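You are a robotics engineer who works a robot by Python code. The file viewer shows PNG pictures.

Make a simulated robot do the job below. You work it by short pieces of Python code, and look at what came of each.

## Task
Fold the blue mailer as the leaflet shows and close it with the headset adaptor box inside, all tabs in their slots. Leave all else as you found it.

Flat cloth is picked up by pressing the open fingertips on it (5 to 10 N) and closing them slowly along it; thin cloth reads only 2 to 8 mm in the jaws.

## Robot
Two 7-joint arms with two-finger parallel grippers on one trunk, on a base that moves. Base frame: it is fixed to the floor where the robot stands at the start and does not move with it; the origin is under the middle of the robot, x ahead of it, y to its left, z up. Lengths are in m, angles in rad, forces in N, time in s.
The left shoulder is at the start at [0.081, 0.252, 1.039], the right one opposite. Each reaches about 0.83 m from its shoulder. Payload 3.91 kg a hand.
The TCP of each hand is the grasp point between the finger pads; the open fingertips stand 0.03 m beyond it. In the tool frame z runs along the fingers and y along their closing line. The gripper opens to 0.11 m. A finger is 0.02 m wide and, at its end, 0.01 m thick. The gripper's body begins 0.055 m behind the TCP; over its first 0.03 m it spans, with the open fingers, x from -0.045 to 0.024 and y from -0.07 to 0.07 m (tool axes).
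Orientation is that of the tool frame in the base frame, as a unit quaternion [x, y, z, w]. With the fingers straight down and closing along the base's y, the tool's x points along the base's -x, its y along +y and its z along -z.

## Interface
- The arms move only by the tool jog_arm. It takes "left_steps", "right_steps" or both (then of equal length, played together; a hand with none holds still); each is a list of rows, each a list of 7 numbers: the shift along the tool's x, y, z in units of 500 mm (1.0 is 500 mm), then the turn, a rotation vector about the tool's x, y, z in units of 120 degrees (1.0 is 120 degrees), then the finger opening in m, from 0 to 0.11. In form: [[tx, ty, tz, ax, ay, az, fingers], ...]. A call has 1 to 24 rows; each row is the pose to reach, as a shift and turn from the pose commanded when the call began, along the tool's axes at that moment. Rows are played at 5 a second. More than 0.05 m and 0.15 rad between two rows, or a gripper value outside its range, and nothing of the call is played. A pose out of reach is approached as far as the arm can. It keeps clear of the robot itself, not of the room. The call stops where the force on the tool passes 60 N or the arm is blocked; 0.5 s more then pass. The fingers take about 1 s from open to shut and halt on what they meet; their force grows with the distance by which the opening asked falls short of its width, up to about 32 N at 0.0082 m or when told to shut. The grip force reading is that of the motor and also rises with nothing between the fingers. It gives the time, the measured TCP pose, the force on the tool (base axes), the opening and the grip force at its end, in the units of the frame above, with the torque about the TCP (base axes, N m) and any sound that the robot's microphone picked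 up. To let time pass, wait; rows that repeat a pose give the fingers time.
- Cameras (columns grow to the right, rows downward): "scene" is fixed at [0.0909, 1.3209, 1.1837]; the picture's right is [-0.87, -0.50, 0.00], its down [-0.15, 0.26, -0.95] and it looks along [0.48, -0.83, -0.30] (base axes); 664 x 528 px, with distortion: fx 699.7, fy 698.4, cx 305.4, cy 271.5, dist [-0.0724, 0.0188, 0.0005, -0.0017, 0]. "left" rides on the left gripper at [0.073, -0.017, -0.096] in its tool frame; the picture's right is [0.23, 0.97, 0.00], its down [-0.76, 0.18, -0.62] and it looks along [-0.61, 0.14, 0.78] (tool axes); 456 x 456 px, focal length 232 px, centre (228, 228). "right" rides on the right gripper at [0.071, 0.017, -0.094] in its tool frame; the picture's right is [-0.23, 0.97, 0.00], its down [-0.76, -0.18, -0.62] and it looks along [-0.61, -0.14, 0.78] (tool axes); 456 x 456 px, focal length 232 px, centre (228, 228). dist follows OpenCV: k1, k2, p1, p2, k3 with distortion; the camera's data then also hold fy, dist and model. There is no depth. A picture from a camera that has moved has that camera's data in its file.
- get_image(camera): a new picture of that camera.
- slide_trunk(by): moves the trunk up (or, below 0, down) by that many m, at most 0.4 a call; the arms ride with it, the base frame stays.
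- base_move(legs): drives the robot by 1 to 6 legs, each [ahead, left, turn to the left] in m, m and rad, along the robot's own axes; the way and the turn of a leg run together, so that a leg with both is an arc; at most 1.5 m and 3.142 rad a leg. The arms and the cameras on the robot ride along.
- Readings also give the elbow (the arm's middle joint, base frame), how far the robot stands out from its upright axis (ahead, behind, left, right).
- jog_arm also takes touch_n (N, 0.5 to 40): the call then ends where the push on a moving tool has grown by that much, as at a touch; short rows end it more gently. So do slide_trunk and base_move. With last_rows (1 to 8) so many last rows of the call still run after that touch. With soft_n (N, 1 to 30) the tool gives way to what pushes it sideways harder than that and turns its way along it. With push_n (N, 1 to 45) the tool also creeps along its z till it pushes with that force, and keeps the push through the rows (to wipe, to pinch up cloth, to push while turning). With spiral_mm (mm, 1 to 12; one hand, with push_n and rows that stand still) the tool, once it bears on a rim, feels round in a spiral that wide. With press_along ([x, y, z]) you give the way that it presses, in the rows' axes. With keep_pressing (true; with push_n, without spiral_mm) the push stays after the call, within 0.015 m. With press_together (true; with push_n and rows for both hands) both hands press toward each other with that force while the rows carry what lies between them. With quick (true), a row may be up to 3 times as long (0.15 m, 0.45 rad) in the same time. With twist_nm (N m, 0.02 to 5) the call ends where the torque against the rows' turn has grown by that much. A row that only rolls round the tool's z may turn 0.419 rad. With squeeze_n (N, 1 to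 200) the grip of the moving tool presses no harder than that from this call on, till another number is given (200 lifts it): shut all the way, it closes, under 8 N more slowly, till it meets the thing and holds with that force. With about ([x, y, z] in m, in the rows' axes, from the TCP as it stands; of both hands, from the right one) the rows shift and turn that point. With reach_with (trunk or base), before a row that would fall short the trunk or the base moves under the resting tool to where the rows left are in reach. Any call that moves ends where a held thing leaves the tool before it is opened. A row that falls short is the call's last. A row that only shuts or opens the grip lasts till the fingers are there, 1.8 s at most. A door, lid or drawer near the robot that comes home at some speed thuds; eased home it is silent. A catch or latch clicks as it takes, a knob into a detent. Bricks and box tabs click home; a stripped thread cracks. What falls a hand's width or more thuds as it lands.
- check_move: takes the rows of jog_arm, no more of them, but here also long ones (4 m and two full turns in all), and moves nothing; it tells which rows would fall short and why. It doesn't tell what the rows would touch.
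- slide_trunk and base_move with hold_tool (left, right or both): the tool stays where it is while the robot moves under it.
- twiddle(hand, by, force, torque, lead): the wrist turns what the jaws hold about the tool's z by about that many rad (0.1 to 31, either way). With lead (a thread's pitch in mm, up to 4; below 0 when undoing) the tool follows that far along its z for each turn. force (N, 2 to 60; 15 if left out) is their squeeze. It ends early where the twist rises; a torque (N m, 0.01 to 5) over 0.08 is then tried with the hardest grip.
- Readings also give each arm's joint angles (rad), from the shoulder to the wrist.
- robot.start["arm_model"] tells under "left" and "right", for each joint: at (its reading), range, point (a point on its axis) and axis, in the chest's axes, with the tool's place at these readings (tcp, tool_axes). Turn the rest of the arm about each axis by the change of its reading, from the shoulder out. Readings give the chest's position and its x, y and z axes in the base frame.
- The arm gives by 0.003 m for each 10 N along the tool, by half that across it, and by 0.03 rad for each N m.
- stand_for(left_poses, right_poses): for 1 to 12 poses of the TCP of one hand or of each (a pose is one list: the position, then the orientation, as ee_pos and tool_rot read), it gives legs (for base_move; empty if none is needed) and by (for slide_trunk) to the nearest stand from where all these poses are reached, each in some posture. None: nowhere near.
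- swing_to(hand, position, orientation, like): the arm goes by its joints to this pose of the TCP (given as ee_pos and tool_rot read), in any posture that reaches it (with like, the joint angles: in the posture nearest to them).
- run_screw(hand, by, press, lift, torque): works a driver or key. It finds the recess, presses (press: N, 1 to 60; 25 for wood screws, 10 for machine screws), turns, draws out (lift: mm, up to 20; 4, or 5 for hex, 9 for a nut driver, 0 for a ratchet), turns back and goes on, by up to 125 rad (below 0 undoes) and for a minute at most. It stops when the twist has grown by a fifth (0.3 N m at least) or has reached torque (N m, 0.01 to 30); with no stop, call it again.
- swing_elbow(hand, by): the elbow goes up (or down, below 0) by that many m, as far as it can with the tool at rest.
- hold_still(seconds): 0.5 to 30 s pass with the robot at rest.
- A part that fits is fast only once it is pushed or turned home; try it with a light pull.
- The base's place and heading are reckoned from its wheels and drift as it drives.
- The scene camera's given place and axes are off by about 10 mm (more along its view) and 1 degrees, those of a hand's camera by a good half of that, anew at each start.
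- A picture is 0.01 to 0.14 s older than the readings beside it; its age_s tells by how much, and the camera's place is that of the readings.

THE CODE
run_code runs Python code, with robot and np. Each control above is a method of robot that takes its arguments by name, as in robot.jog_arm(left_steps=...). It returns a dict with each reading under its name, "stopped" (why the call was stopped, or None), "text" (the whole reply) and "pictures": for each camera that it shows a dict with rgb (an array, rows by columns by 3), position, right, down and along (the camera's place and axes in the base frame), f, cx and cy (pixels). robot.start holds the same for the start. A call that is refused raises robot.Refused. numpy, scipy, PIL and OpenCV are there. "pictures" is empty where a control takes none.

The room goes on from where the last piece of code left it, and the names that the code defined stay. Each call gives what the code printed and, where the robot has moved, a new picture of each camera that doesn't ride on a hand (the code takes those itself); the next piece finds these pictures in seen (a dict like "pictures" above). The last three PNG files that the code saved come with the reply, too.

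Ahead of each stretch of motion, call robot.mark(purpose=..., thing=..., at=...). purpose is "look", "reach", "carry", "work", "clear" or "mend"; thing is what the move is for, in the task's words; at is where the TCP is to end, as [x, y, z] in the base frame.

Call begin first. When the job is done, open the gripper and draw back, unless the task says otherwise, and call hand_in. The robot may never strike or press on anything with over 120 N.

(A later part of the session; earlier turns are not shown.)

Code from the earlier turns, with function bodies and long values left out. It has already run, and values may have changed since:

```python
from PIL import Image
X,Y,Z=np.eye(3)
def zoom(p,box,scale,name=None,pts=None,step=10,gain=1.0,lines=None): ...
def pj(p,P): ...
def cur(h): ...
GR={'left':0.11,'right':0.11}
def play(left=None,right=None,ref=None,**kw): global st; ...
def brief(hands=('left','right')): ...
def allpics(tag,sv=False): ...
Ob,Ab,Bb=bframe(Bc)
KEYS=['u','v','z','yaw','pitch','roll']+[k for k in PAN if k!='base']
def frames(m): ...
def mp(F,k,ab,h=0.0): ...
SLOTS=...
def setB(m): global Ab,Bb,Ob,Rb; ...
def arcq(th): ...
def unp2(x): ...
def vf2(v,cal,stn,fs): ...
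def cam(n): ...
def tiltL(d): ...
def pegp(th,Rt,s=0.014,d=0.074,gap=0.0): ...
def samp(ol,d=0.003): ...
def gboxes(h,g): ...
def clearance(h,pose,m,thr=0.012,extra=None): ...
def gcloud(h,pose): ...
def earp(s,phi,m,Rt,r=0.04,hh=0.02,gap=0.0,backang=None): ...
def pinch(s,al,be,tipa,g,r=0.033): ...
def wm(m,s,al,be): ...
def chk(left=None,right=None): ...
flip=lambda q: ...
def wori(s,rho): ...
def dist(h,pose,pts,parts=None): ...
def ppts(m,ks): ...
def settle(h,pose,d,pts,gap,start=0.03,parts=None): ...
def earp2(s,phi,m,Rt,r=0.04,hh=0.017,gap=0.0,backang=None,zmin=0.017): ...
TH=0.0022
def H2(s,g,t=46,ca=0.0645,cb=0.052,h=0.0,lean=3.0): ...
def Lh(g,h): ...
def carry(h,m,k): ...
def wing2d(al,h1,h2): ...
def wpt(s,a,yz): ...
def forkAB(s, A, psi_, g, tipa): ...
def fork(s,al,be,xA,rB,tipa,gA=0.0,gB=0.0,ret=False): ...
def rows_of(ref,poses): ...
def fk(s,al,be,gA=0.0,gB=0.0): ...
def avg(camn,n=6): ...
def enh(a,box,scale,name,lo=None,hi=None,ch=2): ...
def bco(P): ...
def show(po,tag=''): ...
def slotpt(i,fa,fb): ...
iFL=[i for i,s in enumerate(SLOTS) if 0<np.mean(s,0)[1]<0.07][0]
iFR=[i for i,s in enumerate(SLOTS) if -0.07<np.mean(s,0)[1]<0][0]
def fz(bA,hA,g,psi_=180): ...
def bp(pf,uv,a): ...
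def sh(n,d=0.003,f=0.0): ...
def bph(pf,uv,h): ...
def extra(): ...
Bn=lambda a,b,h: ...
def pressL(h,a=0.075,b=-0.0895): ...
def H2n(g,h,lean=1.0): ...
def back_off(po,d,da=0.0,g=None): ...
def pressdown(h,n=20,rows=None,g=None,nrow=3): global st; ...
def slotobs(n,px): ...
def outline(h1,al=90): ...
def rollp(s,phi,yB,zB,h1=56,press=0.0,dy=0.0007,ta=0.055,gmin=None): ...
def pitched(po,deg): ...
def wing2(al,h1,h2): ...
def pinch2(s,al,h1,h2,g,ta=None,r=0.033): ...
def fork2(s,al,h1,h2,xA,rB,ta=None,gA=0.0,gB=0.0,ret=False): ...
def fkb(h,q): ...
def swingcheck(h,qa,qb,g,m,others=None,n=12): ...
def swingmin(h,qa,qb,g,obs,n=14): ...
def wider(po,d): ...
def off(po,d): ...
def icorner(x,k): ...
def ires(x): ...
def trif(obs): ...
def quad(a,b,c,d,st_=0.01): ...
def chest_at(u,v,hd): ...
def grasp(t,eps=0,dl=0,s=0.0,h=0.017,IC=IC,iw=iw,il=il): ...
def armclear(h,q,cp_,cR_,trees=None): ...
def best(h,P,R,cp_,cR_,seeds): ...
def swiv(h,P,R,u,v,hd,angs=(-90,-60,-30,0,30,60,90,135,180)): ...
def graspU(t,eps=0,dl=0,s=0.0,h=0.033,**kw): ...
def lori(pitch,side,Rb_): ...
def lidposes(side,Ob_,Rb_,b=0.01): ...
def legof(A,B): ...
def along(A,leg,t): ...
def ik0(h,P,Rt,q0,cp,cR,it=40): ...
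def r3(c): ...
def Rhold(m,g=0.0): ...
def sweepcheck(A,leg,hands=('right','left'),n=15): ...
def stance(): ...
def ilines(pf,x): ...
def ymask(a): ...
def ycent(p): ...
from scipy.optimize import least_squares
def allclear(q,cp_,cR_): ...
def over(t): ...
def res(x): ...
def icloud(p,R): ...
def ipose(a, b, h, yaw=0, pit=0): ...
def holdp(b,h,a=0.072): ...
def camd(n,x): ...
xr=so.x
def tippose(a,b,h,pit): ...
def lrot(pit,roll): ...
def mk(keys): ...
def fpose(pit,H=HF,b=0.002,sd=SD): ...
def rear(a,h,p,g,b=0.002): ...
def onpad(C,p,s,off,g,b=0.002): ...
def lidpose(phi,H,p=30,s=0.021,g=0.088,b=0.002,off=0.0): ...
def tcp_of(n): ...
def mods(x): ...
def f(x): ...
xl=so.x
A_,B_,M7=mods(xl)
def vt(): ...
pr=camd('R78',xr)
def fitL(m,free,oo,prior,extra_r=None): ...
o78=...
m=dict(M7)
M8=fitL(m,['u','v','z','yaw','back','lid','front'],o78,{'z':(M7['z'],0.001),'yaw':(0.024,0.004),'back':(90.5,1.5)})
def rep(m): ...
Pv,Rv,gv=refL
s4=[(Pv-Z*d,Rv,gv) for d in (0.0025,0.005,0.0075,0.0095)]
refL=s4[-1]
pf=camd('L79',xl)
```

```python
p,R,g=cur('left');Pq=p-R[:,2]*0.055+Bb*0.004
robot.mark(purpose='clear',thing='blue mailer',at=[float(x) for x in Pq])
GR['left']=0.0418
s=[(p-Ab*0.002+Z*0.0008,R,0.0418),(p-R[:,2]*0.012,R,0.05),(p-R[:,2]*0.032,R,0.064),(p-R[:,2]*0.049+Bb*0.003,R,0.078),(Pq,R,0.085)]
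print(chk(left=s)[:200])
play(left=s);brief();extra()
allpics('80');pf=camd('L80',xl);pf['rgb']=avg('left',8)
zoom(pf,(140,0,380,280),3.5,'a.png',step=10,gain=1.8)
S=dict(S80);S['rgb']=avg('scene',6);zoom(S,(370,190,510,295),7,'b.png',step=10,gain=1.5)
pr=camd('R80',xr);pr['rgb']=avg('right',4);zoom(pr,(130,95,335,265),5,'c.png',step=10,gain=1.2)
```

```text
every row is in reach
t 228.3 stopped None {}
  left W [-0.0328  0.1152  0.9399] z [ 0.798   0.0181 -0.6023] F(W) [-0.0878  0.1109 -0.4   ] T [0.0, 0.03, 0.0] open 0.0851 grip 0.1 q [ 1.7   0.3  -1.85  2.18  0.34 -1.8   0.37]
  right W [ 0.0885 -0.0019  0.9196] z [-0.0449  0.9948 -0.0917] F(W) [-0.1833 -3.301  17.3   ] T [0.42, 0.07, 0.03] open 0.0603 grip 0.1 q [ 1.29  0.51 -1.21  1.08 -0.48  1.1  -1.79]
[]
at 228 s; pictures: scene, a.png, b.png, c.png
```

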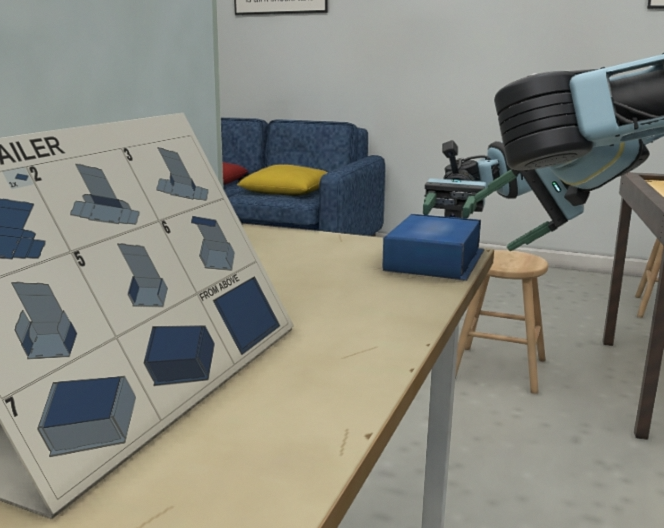

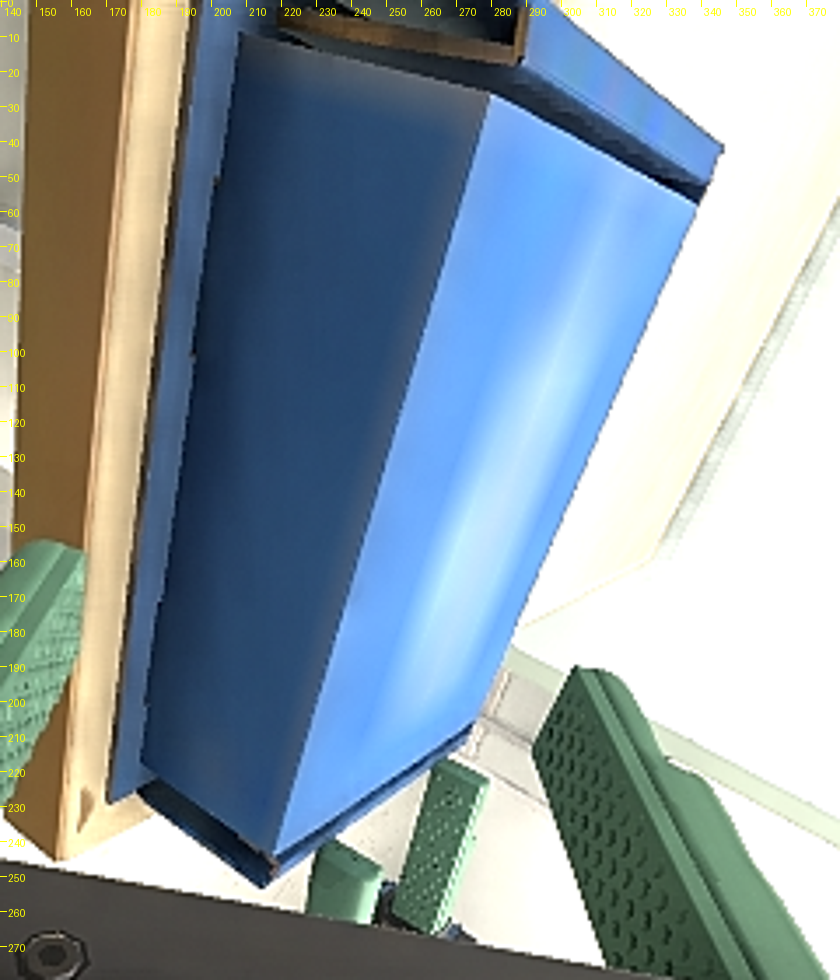

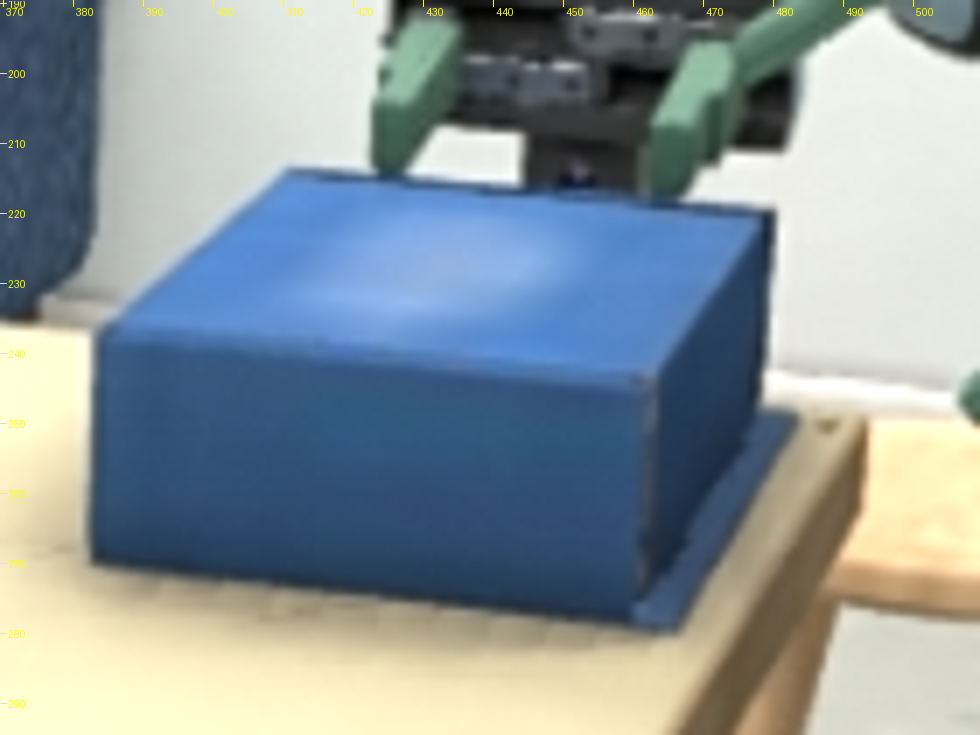

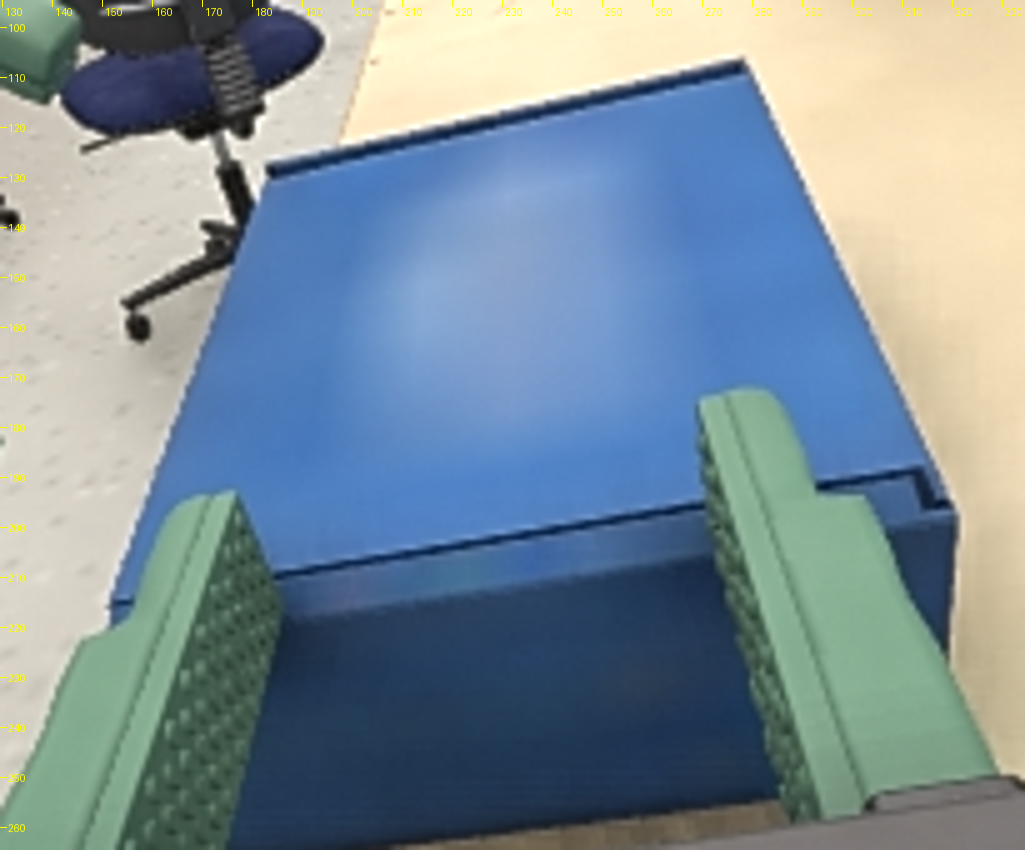

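```python
m=dict(M8);m.update(back=90.5,lid=90.3,front=86)
zoom(pf,(160,140,215,235),10,'a.png',step=10,gain=2.6)
zoom(pf,(175,0,240,115),9,'b.png',step=10,gain=2.2)
F=frames(m);print([pj(pf,mp(F,'base',slotpt(i,0,fb),0))[0].round(1) for i in(iFL,iFR) for fb in(1,0)])
o80=[('L80','base',(0,-0.094),(171.5,228.3),0),('L80','lid',(0.3101,0.0822),(279.5,26.5),-TH),('L80','lid',(0.1874,0.0822),(339.0,58.0),-TH),('L80','wallL',(0.136,0.1470),(346.5,41.5),-TH),('L80','lid',(0.3101,-0.0822),(218.0,242.5),-TH),('L80','front',(0.3593,0.0817),(207.7,8.5),-TH),('L80','front',(0.3593,-0.0817),(180.0,217.0),-TH),('L80','base',slotpt(iFL,0,1),(201.0,50.0),0),('L80','base',slotpt(iFL,0,0),(194.0,101.7),0)]
M9=fitL(m,['u','v','z','yaw','back','lid','front'],o80,{'z':(0.8535,0.001),'back':(90.5,1.5)});rep(M9)
```

```text
[array([199.2,  50. ]), array([192.4, 101.6]), array([183.2, 172. ]), array([179.3, 201.2])]
{'u': 0.016, 'v': 0.115, 'z': 0.8526, 'yaw': 0.0234, 'back': 90.8, 'lid': 89.9, 'front': 85.9} res [-0.1  0.4  0.1  0.1  0.8  0.1  0.1 -0.4 -0.2  0.1  0.1  0.8 -0.7 -0.1 -0.  -0.1  0.1 -0.7 -0.9  0.2]
lid hinge [0.1342 0.     0.0519]
flap hinge [ 0.0127 -0.      0.0504]
tab end mid [ 0.0096 -0.     -0.0024]
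shoulder [0.0098 0.     0.0006]
front tip gap 0.06325939602849323 rear tip gap 0.053459814611242995
at 228 s; pictures: a.png, b.png
```

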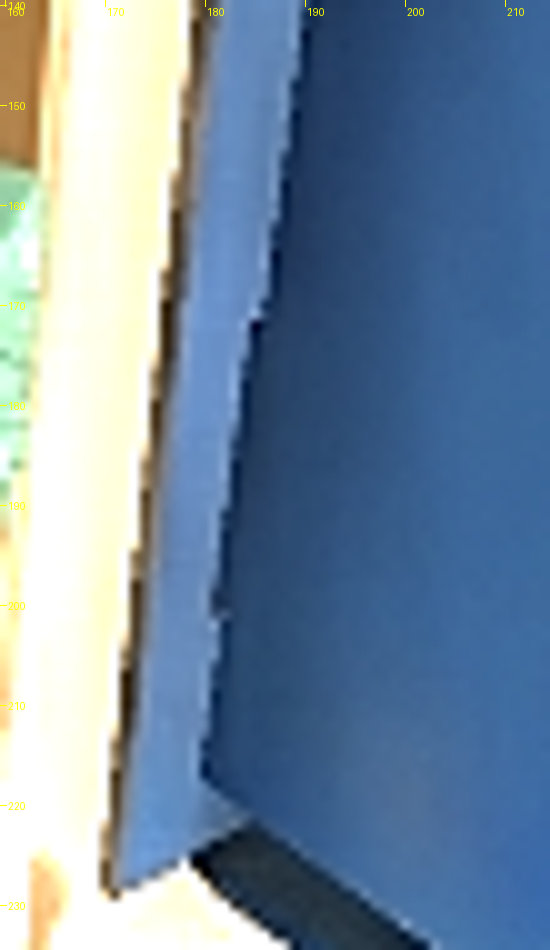

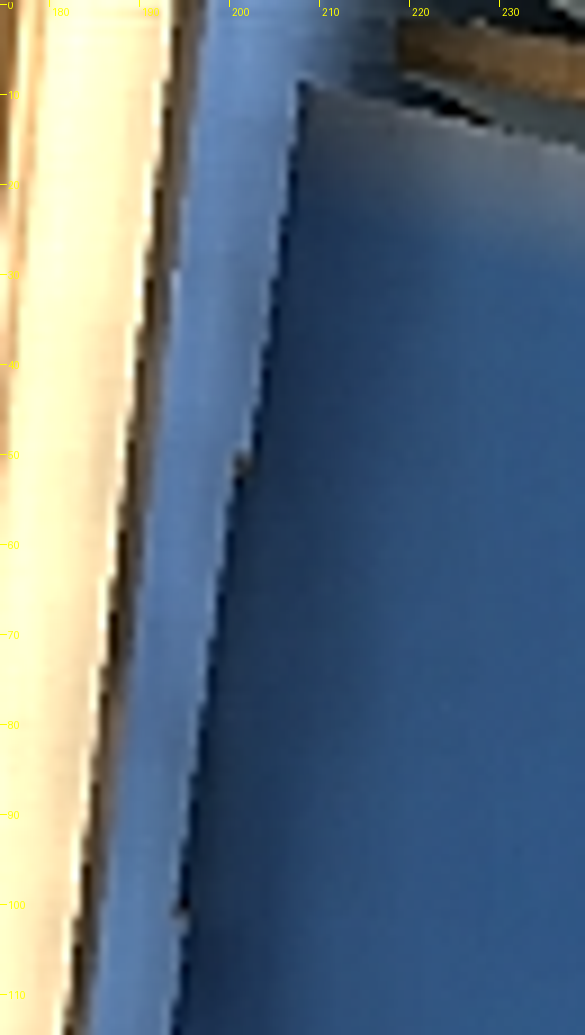

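```python
pr_,Rr_,_=cur('right');pl_,Rl_,_=cur('left')
sr=[(pr_+Z*0.008,Rr_,0.06),(pr_+Z*0.022-Bb*0.003,Rr_,0.064),(pr_+Z*0.042-Bb*0.022,Rr_,0.072),(pr_+Z*0.058-Bb*0.05,Rr_,0.08),(pr_+Z*0.068-Bb*0.075,Rr_,0.085),(pr_+Z*0.07-Bb*0.085,Rr_,0.085)]
dl=-Ab*0.015+Bb*0.03+Z*0.055
sl=[(pl_+dl*t,Rl_,0.085) for t in (0.08,0.25,0.5,0.75,0.93,1.0)]
print(chk(left=sl,right=sr)[:300])
robot.mark(purpose='clear',thing='blue mailer',at=[float(x) for x in sr[-1][0]])
play(left=sl,right=sr);brief();extra()
allpics('81')
zoom(cam('L81'),(0,0,456,300),2,'a.png',step=50,gain=1.3);zoom(cam('R81'),(0,0,456,300),2,'b.png',step=50,gain=1.2)
S=dict(S81);S['rgb']=avg('scene',4);zoom(S,(370,190,510,295),7,'c.png',step=10,gain=1.5)
```

```text
every row is in reach
t 230.0 stopped None {}
  left W [-0.0453  0.1456  0.995 ] z [ 0.798   0.0181 -0.6023] F(W) [ 0.0878 -0.1109 -0.1   ] T [-0.01, 0.02, 0.01] open 0.0851 grip 0.1 q [ 1.78  0.4  -1.77  2.36  0.45 -1.88  0.35]
  right W [ 0.0911 -0.0826  0.9808] z [-0.044   0.992  -0.1184] F(W) [-0.783   0.1919  0.1   ] T [-0.03, 0.01, 0.02] open 0.0852 grip 0.1 q [ 1.36  0.7  -1.16  1.19 -0.48  1.2  -1.68]
[]
at 230 s; pictures: scene, a.png, b.png, c.png
```

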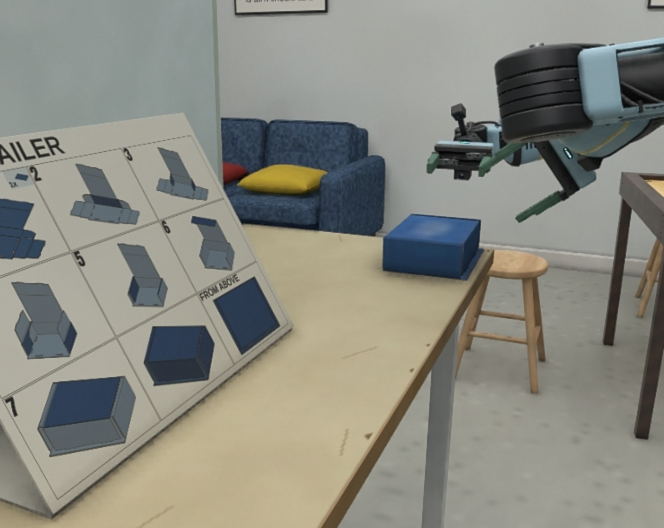

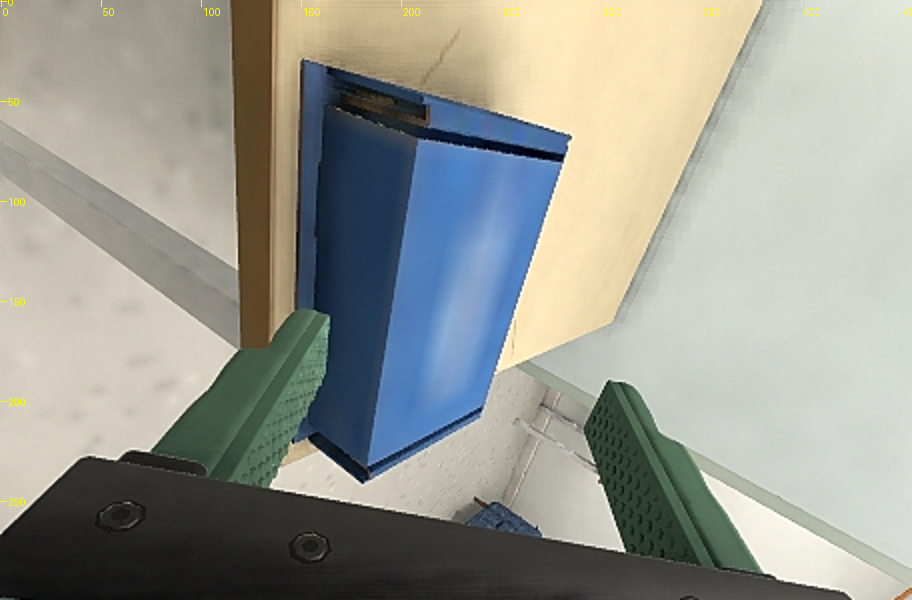

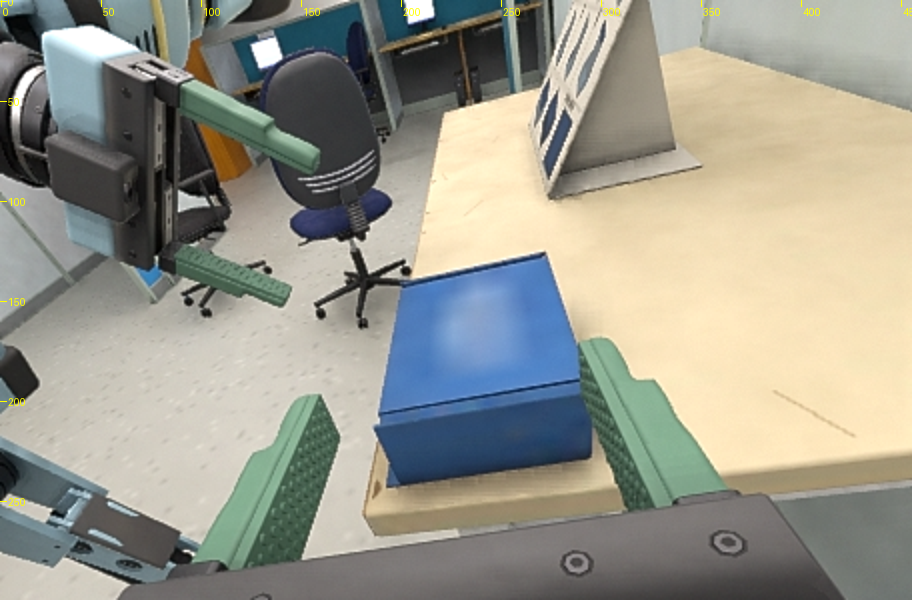

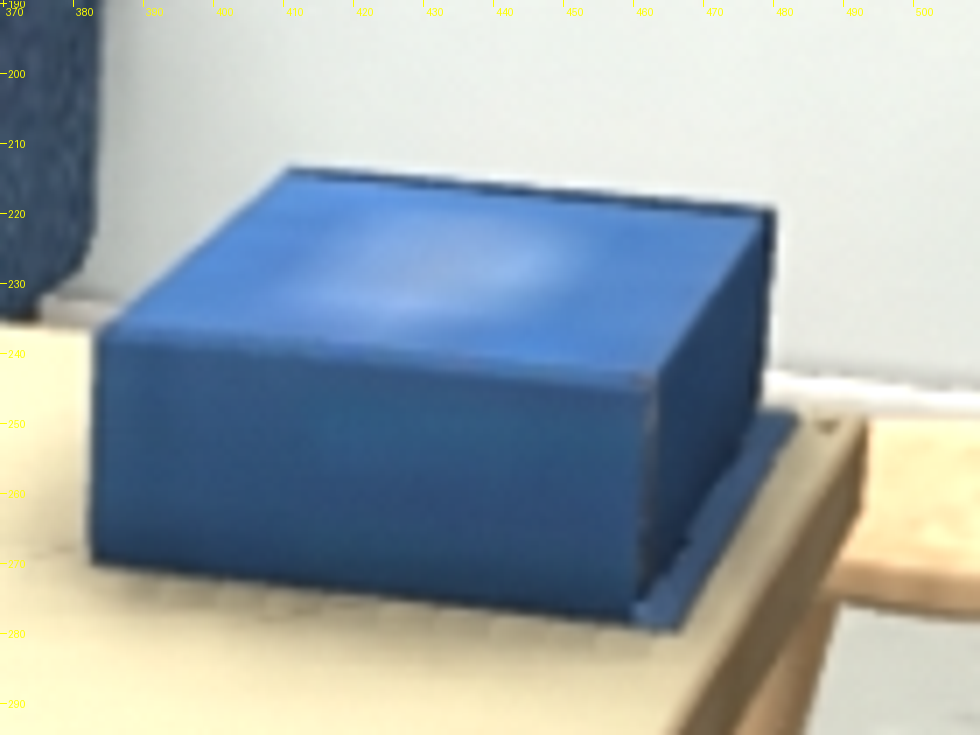

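```python
st=robot.hold_still(seconds=3);brief();extra()
a=avg('scene',4);b=robot.start['pictures']['scene']['rgb'].astype(float)
print('mailer region change',np.abs(a[205:285,378:490]-S['rgb'][205:285,378:490]).mean())
im=np.concatenate([b,a],1).astype(np.uint8);Image.fromarray(im).save('a.png')
import cv2
for nm,(x0,y0,x1,y1) in {'leaflet':(10,150,260,480),'stool':(480,250,550,390)}.items():
    print(nm,cv2.phaseCorrelate(b[y0:y1,x0:x1].mean(2),a[y0:y1,x0:x1].mean(2)))
```

```text
t 233.0 stopped None {'left_mean force': [0.09, -0.07, -0.12], 'right_mean force': [-0.18, -0.04, 0.03]}
  left W [-0.0472  0.1462  0.9945] z [ 0.798   0.0181 -0.6023] F(W) [-0.1225 -0.1871  0.8   ] T [0.0, 0.01, 0.01] open 0.0851 grip 0.0 q [ 1.78  0.4  -1.77  2.36  0.45 -1.88  0.35]
  right W [ 0.0895 -0.0835  0.9808] z [-0.042   0.9923 -0.1164] F(W) [-0.2517  0.432   0.2   ] T [-0.02, 0.01, -0.06] open 0.0852 grip 0.1 q [ 1.35  0.7  -1.16  1.19 -0.48  1.2  -1.68]
[]
mailer region change 0.9497395833333333
leaflet ((0.006136280216821888, -0.00889268023976797), 0.9656700910767952)
stool ((0.08784528244506618, -0.03696375652233996), 0.8902640634567093)
at 233 s; pictures: scene, a.png
```

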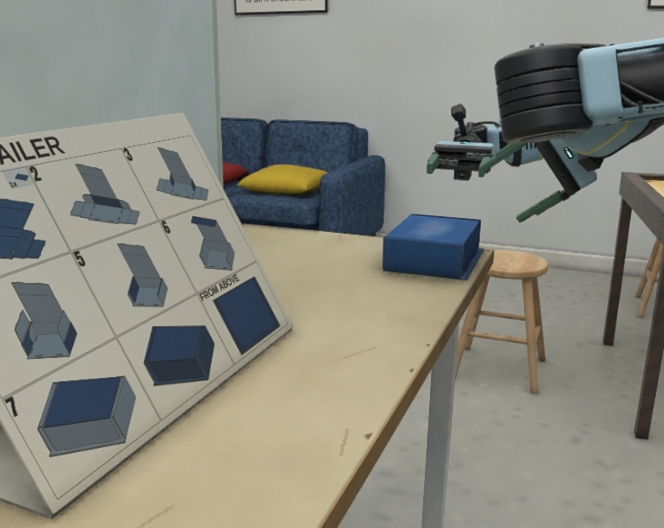

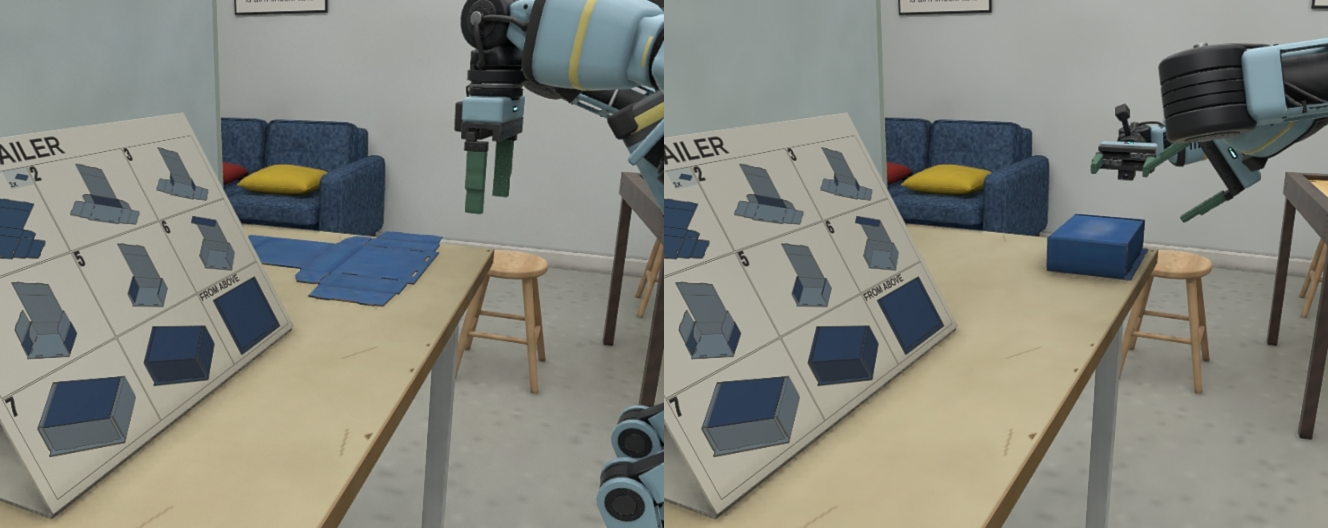

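Request:
hand_in()

```text
Handed in.
```

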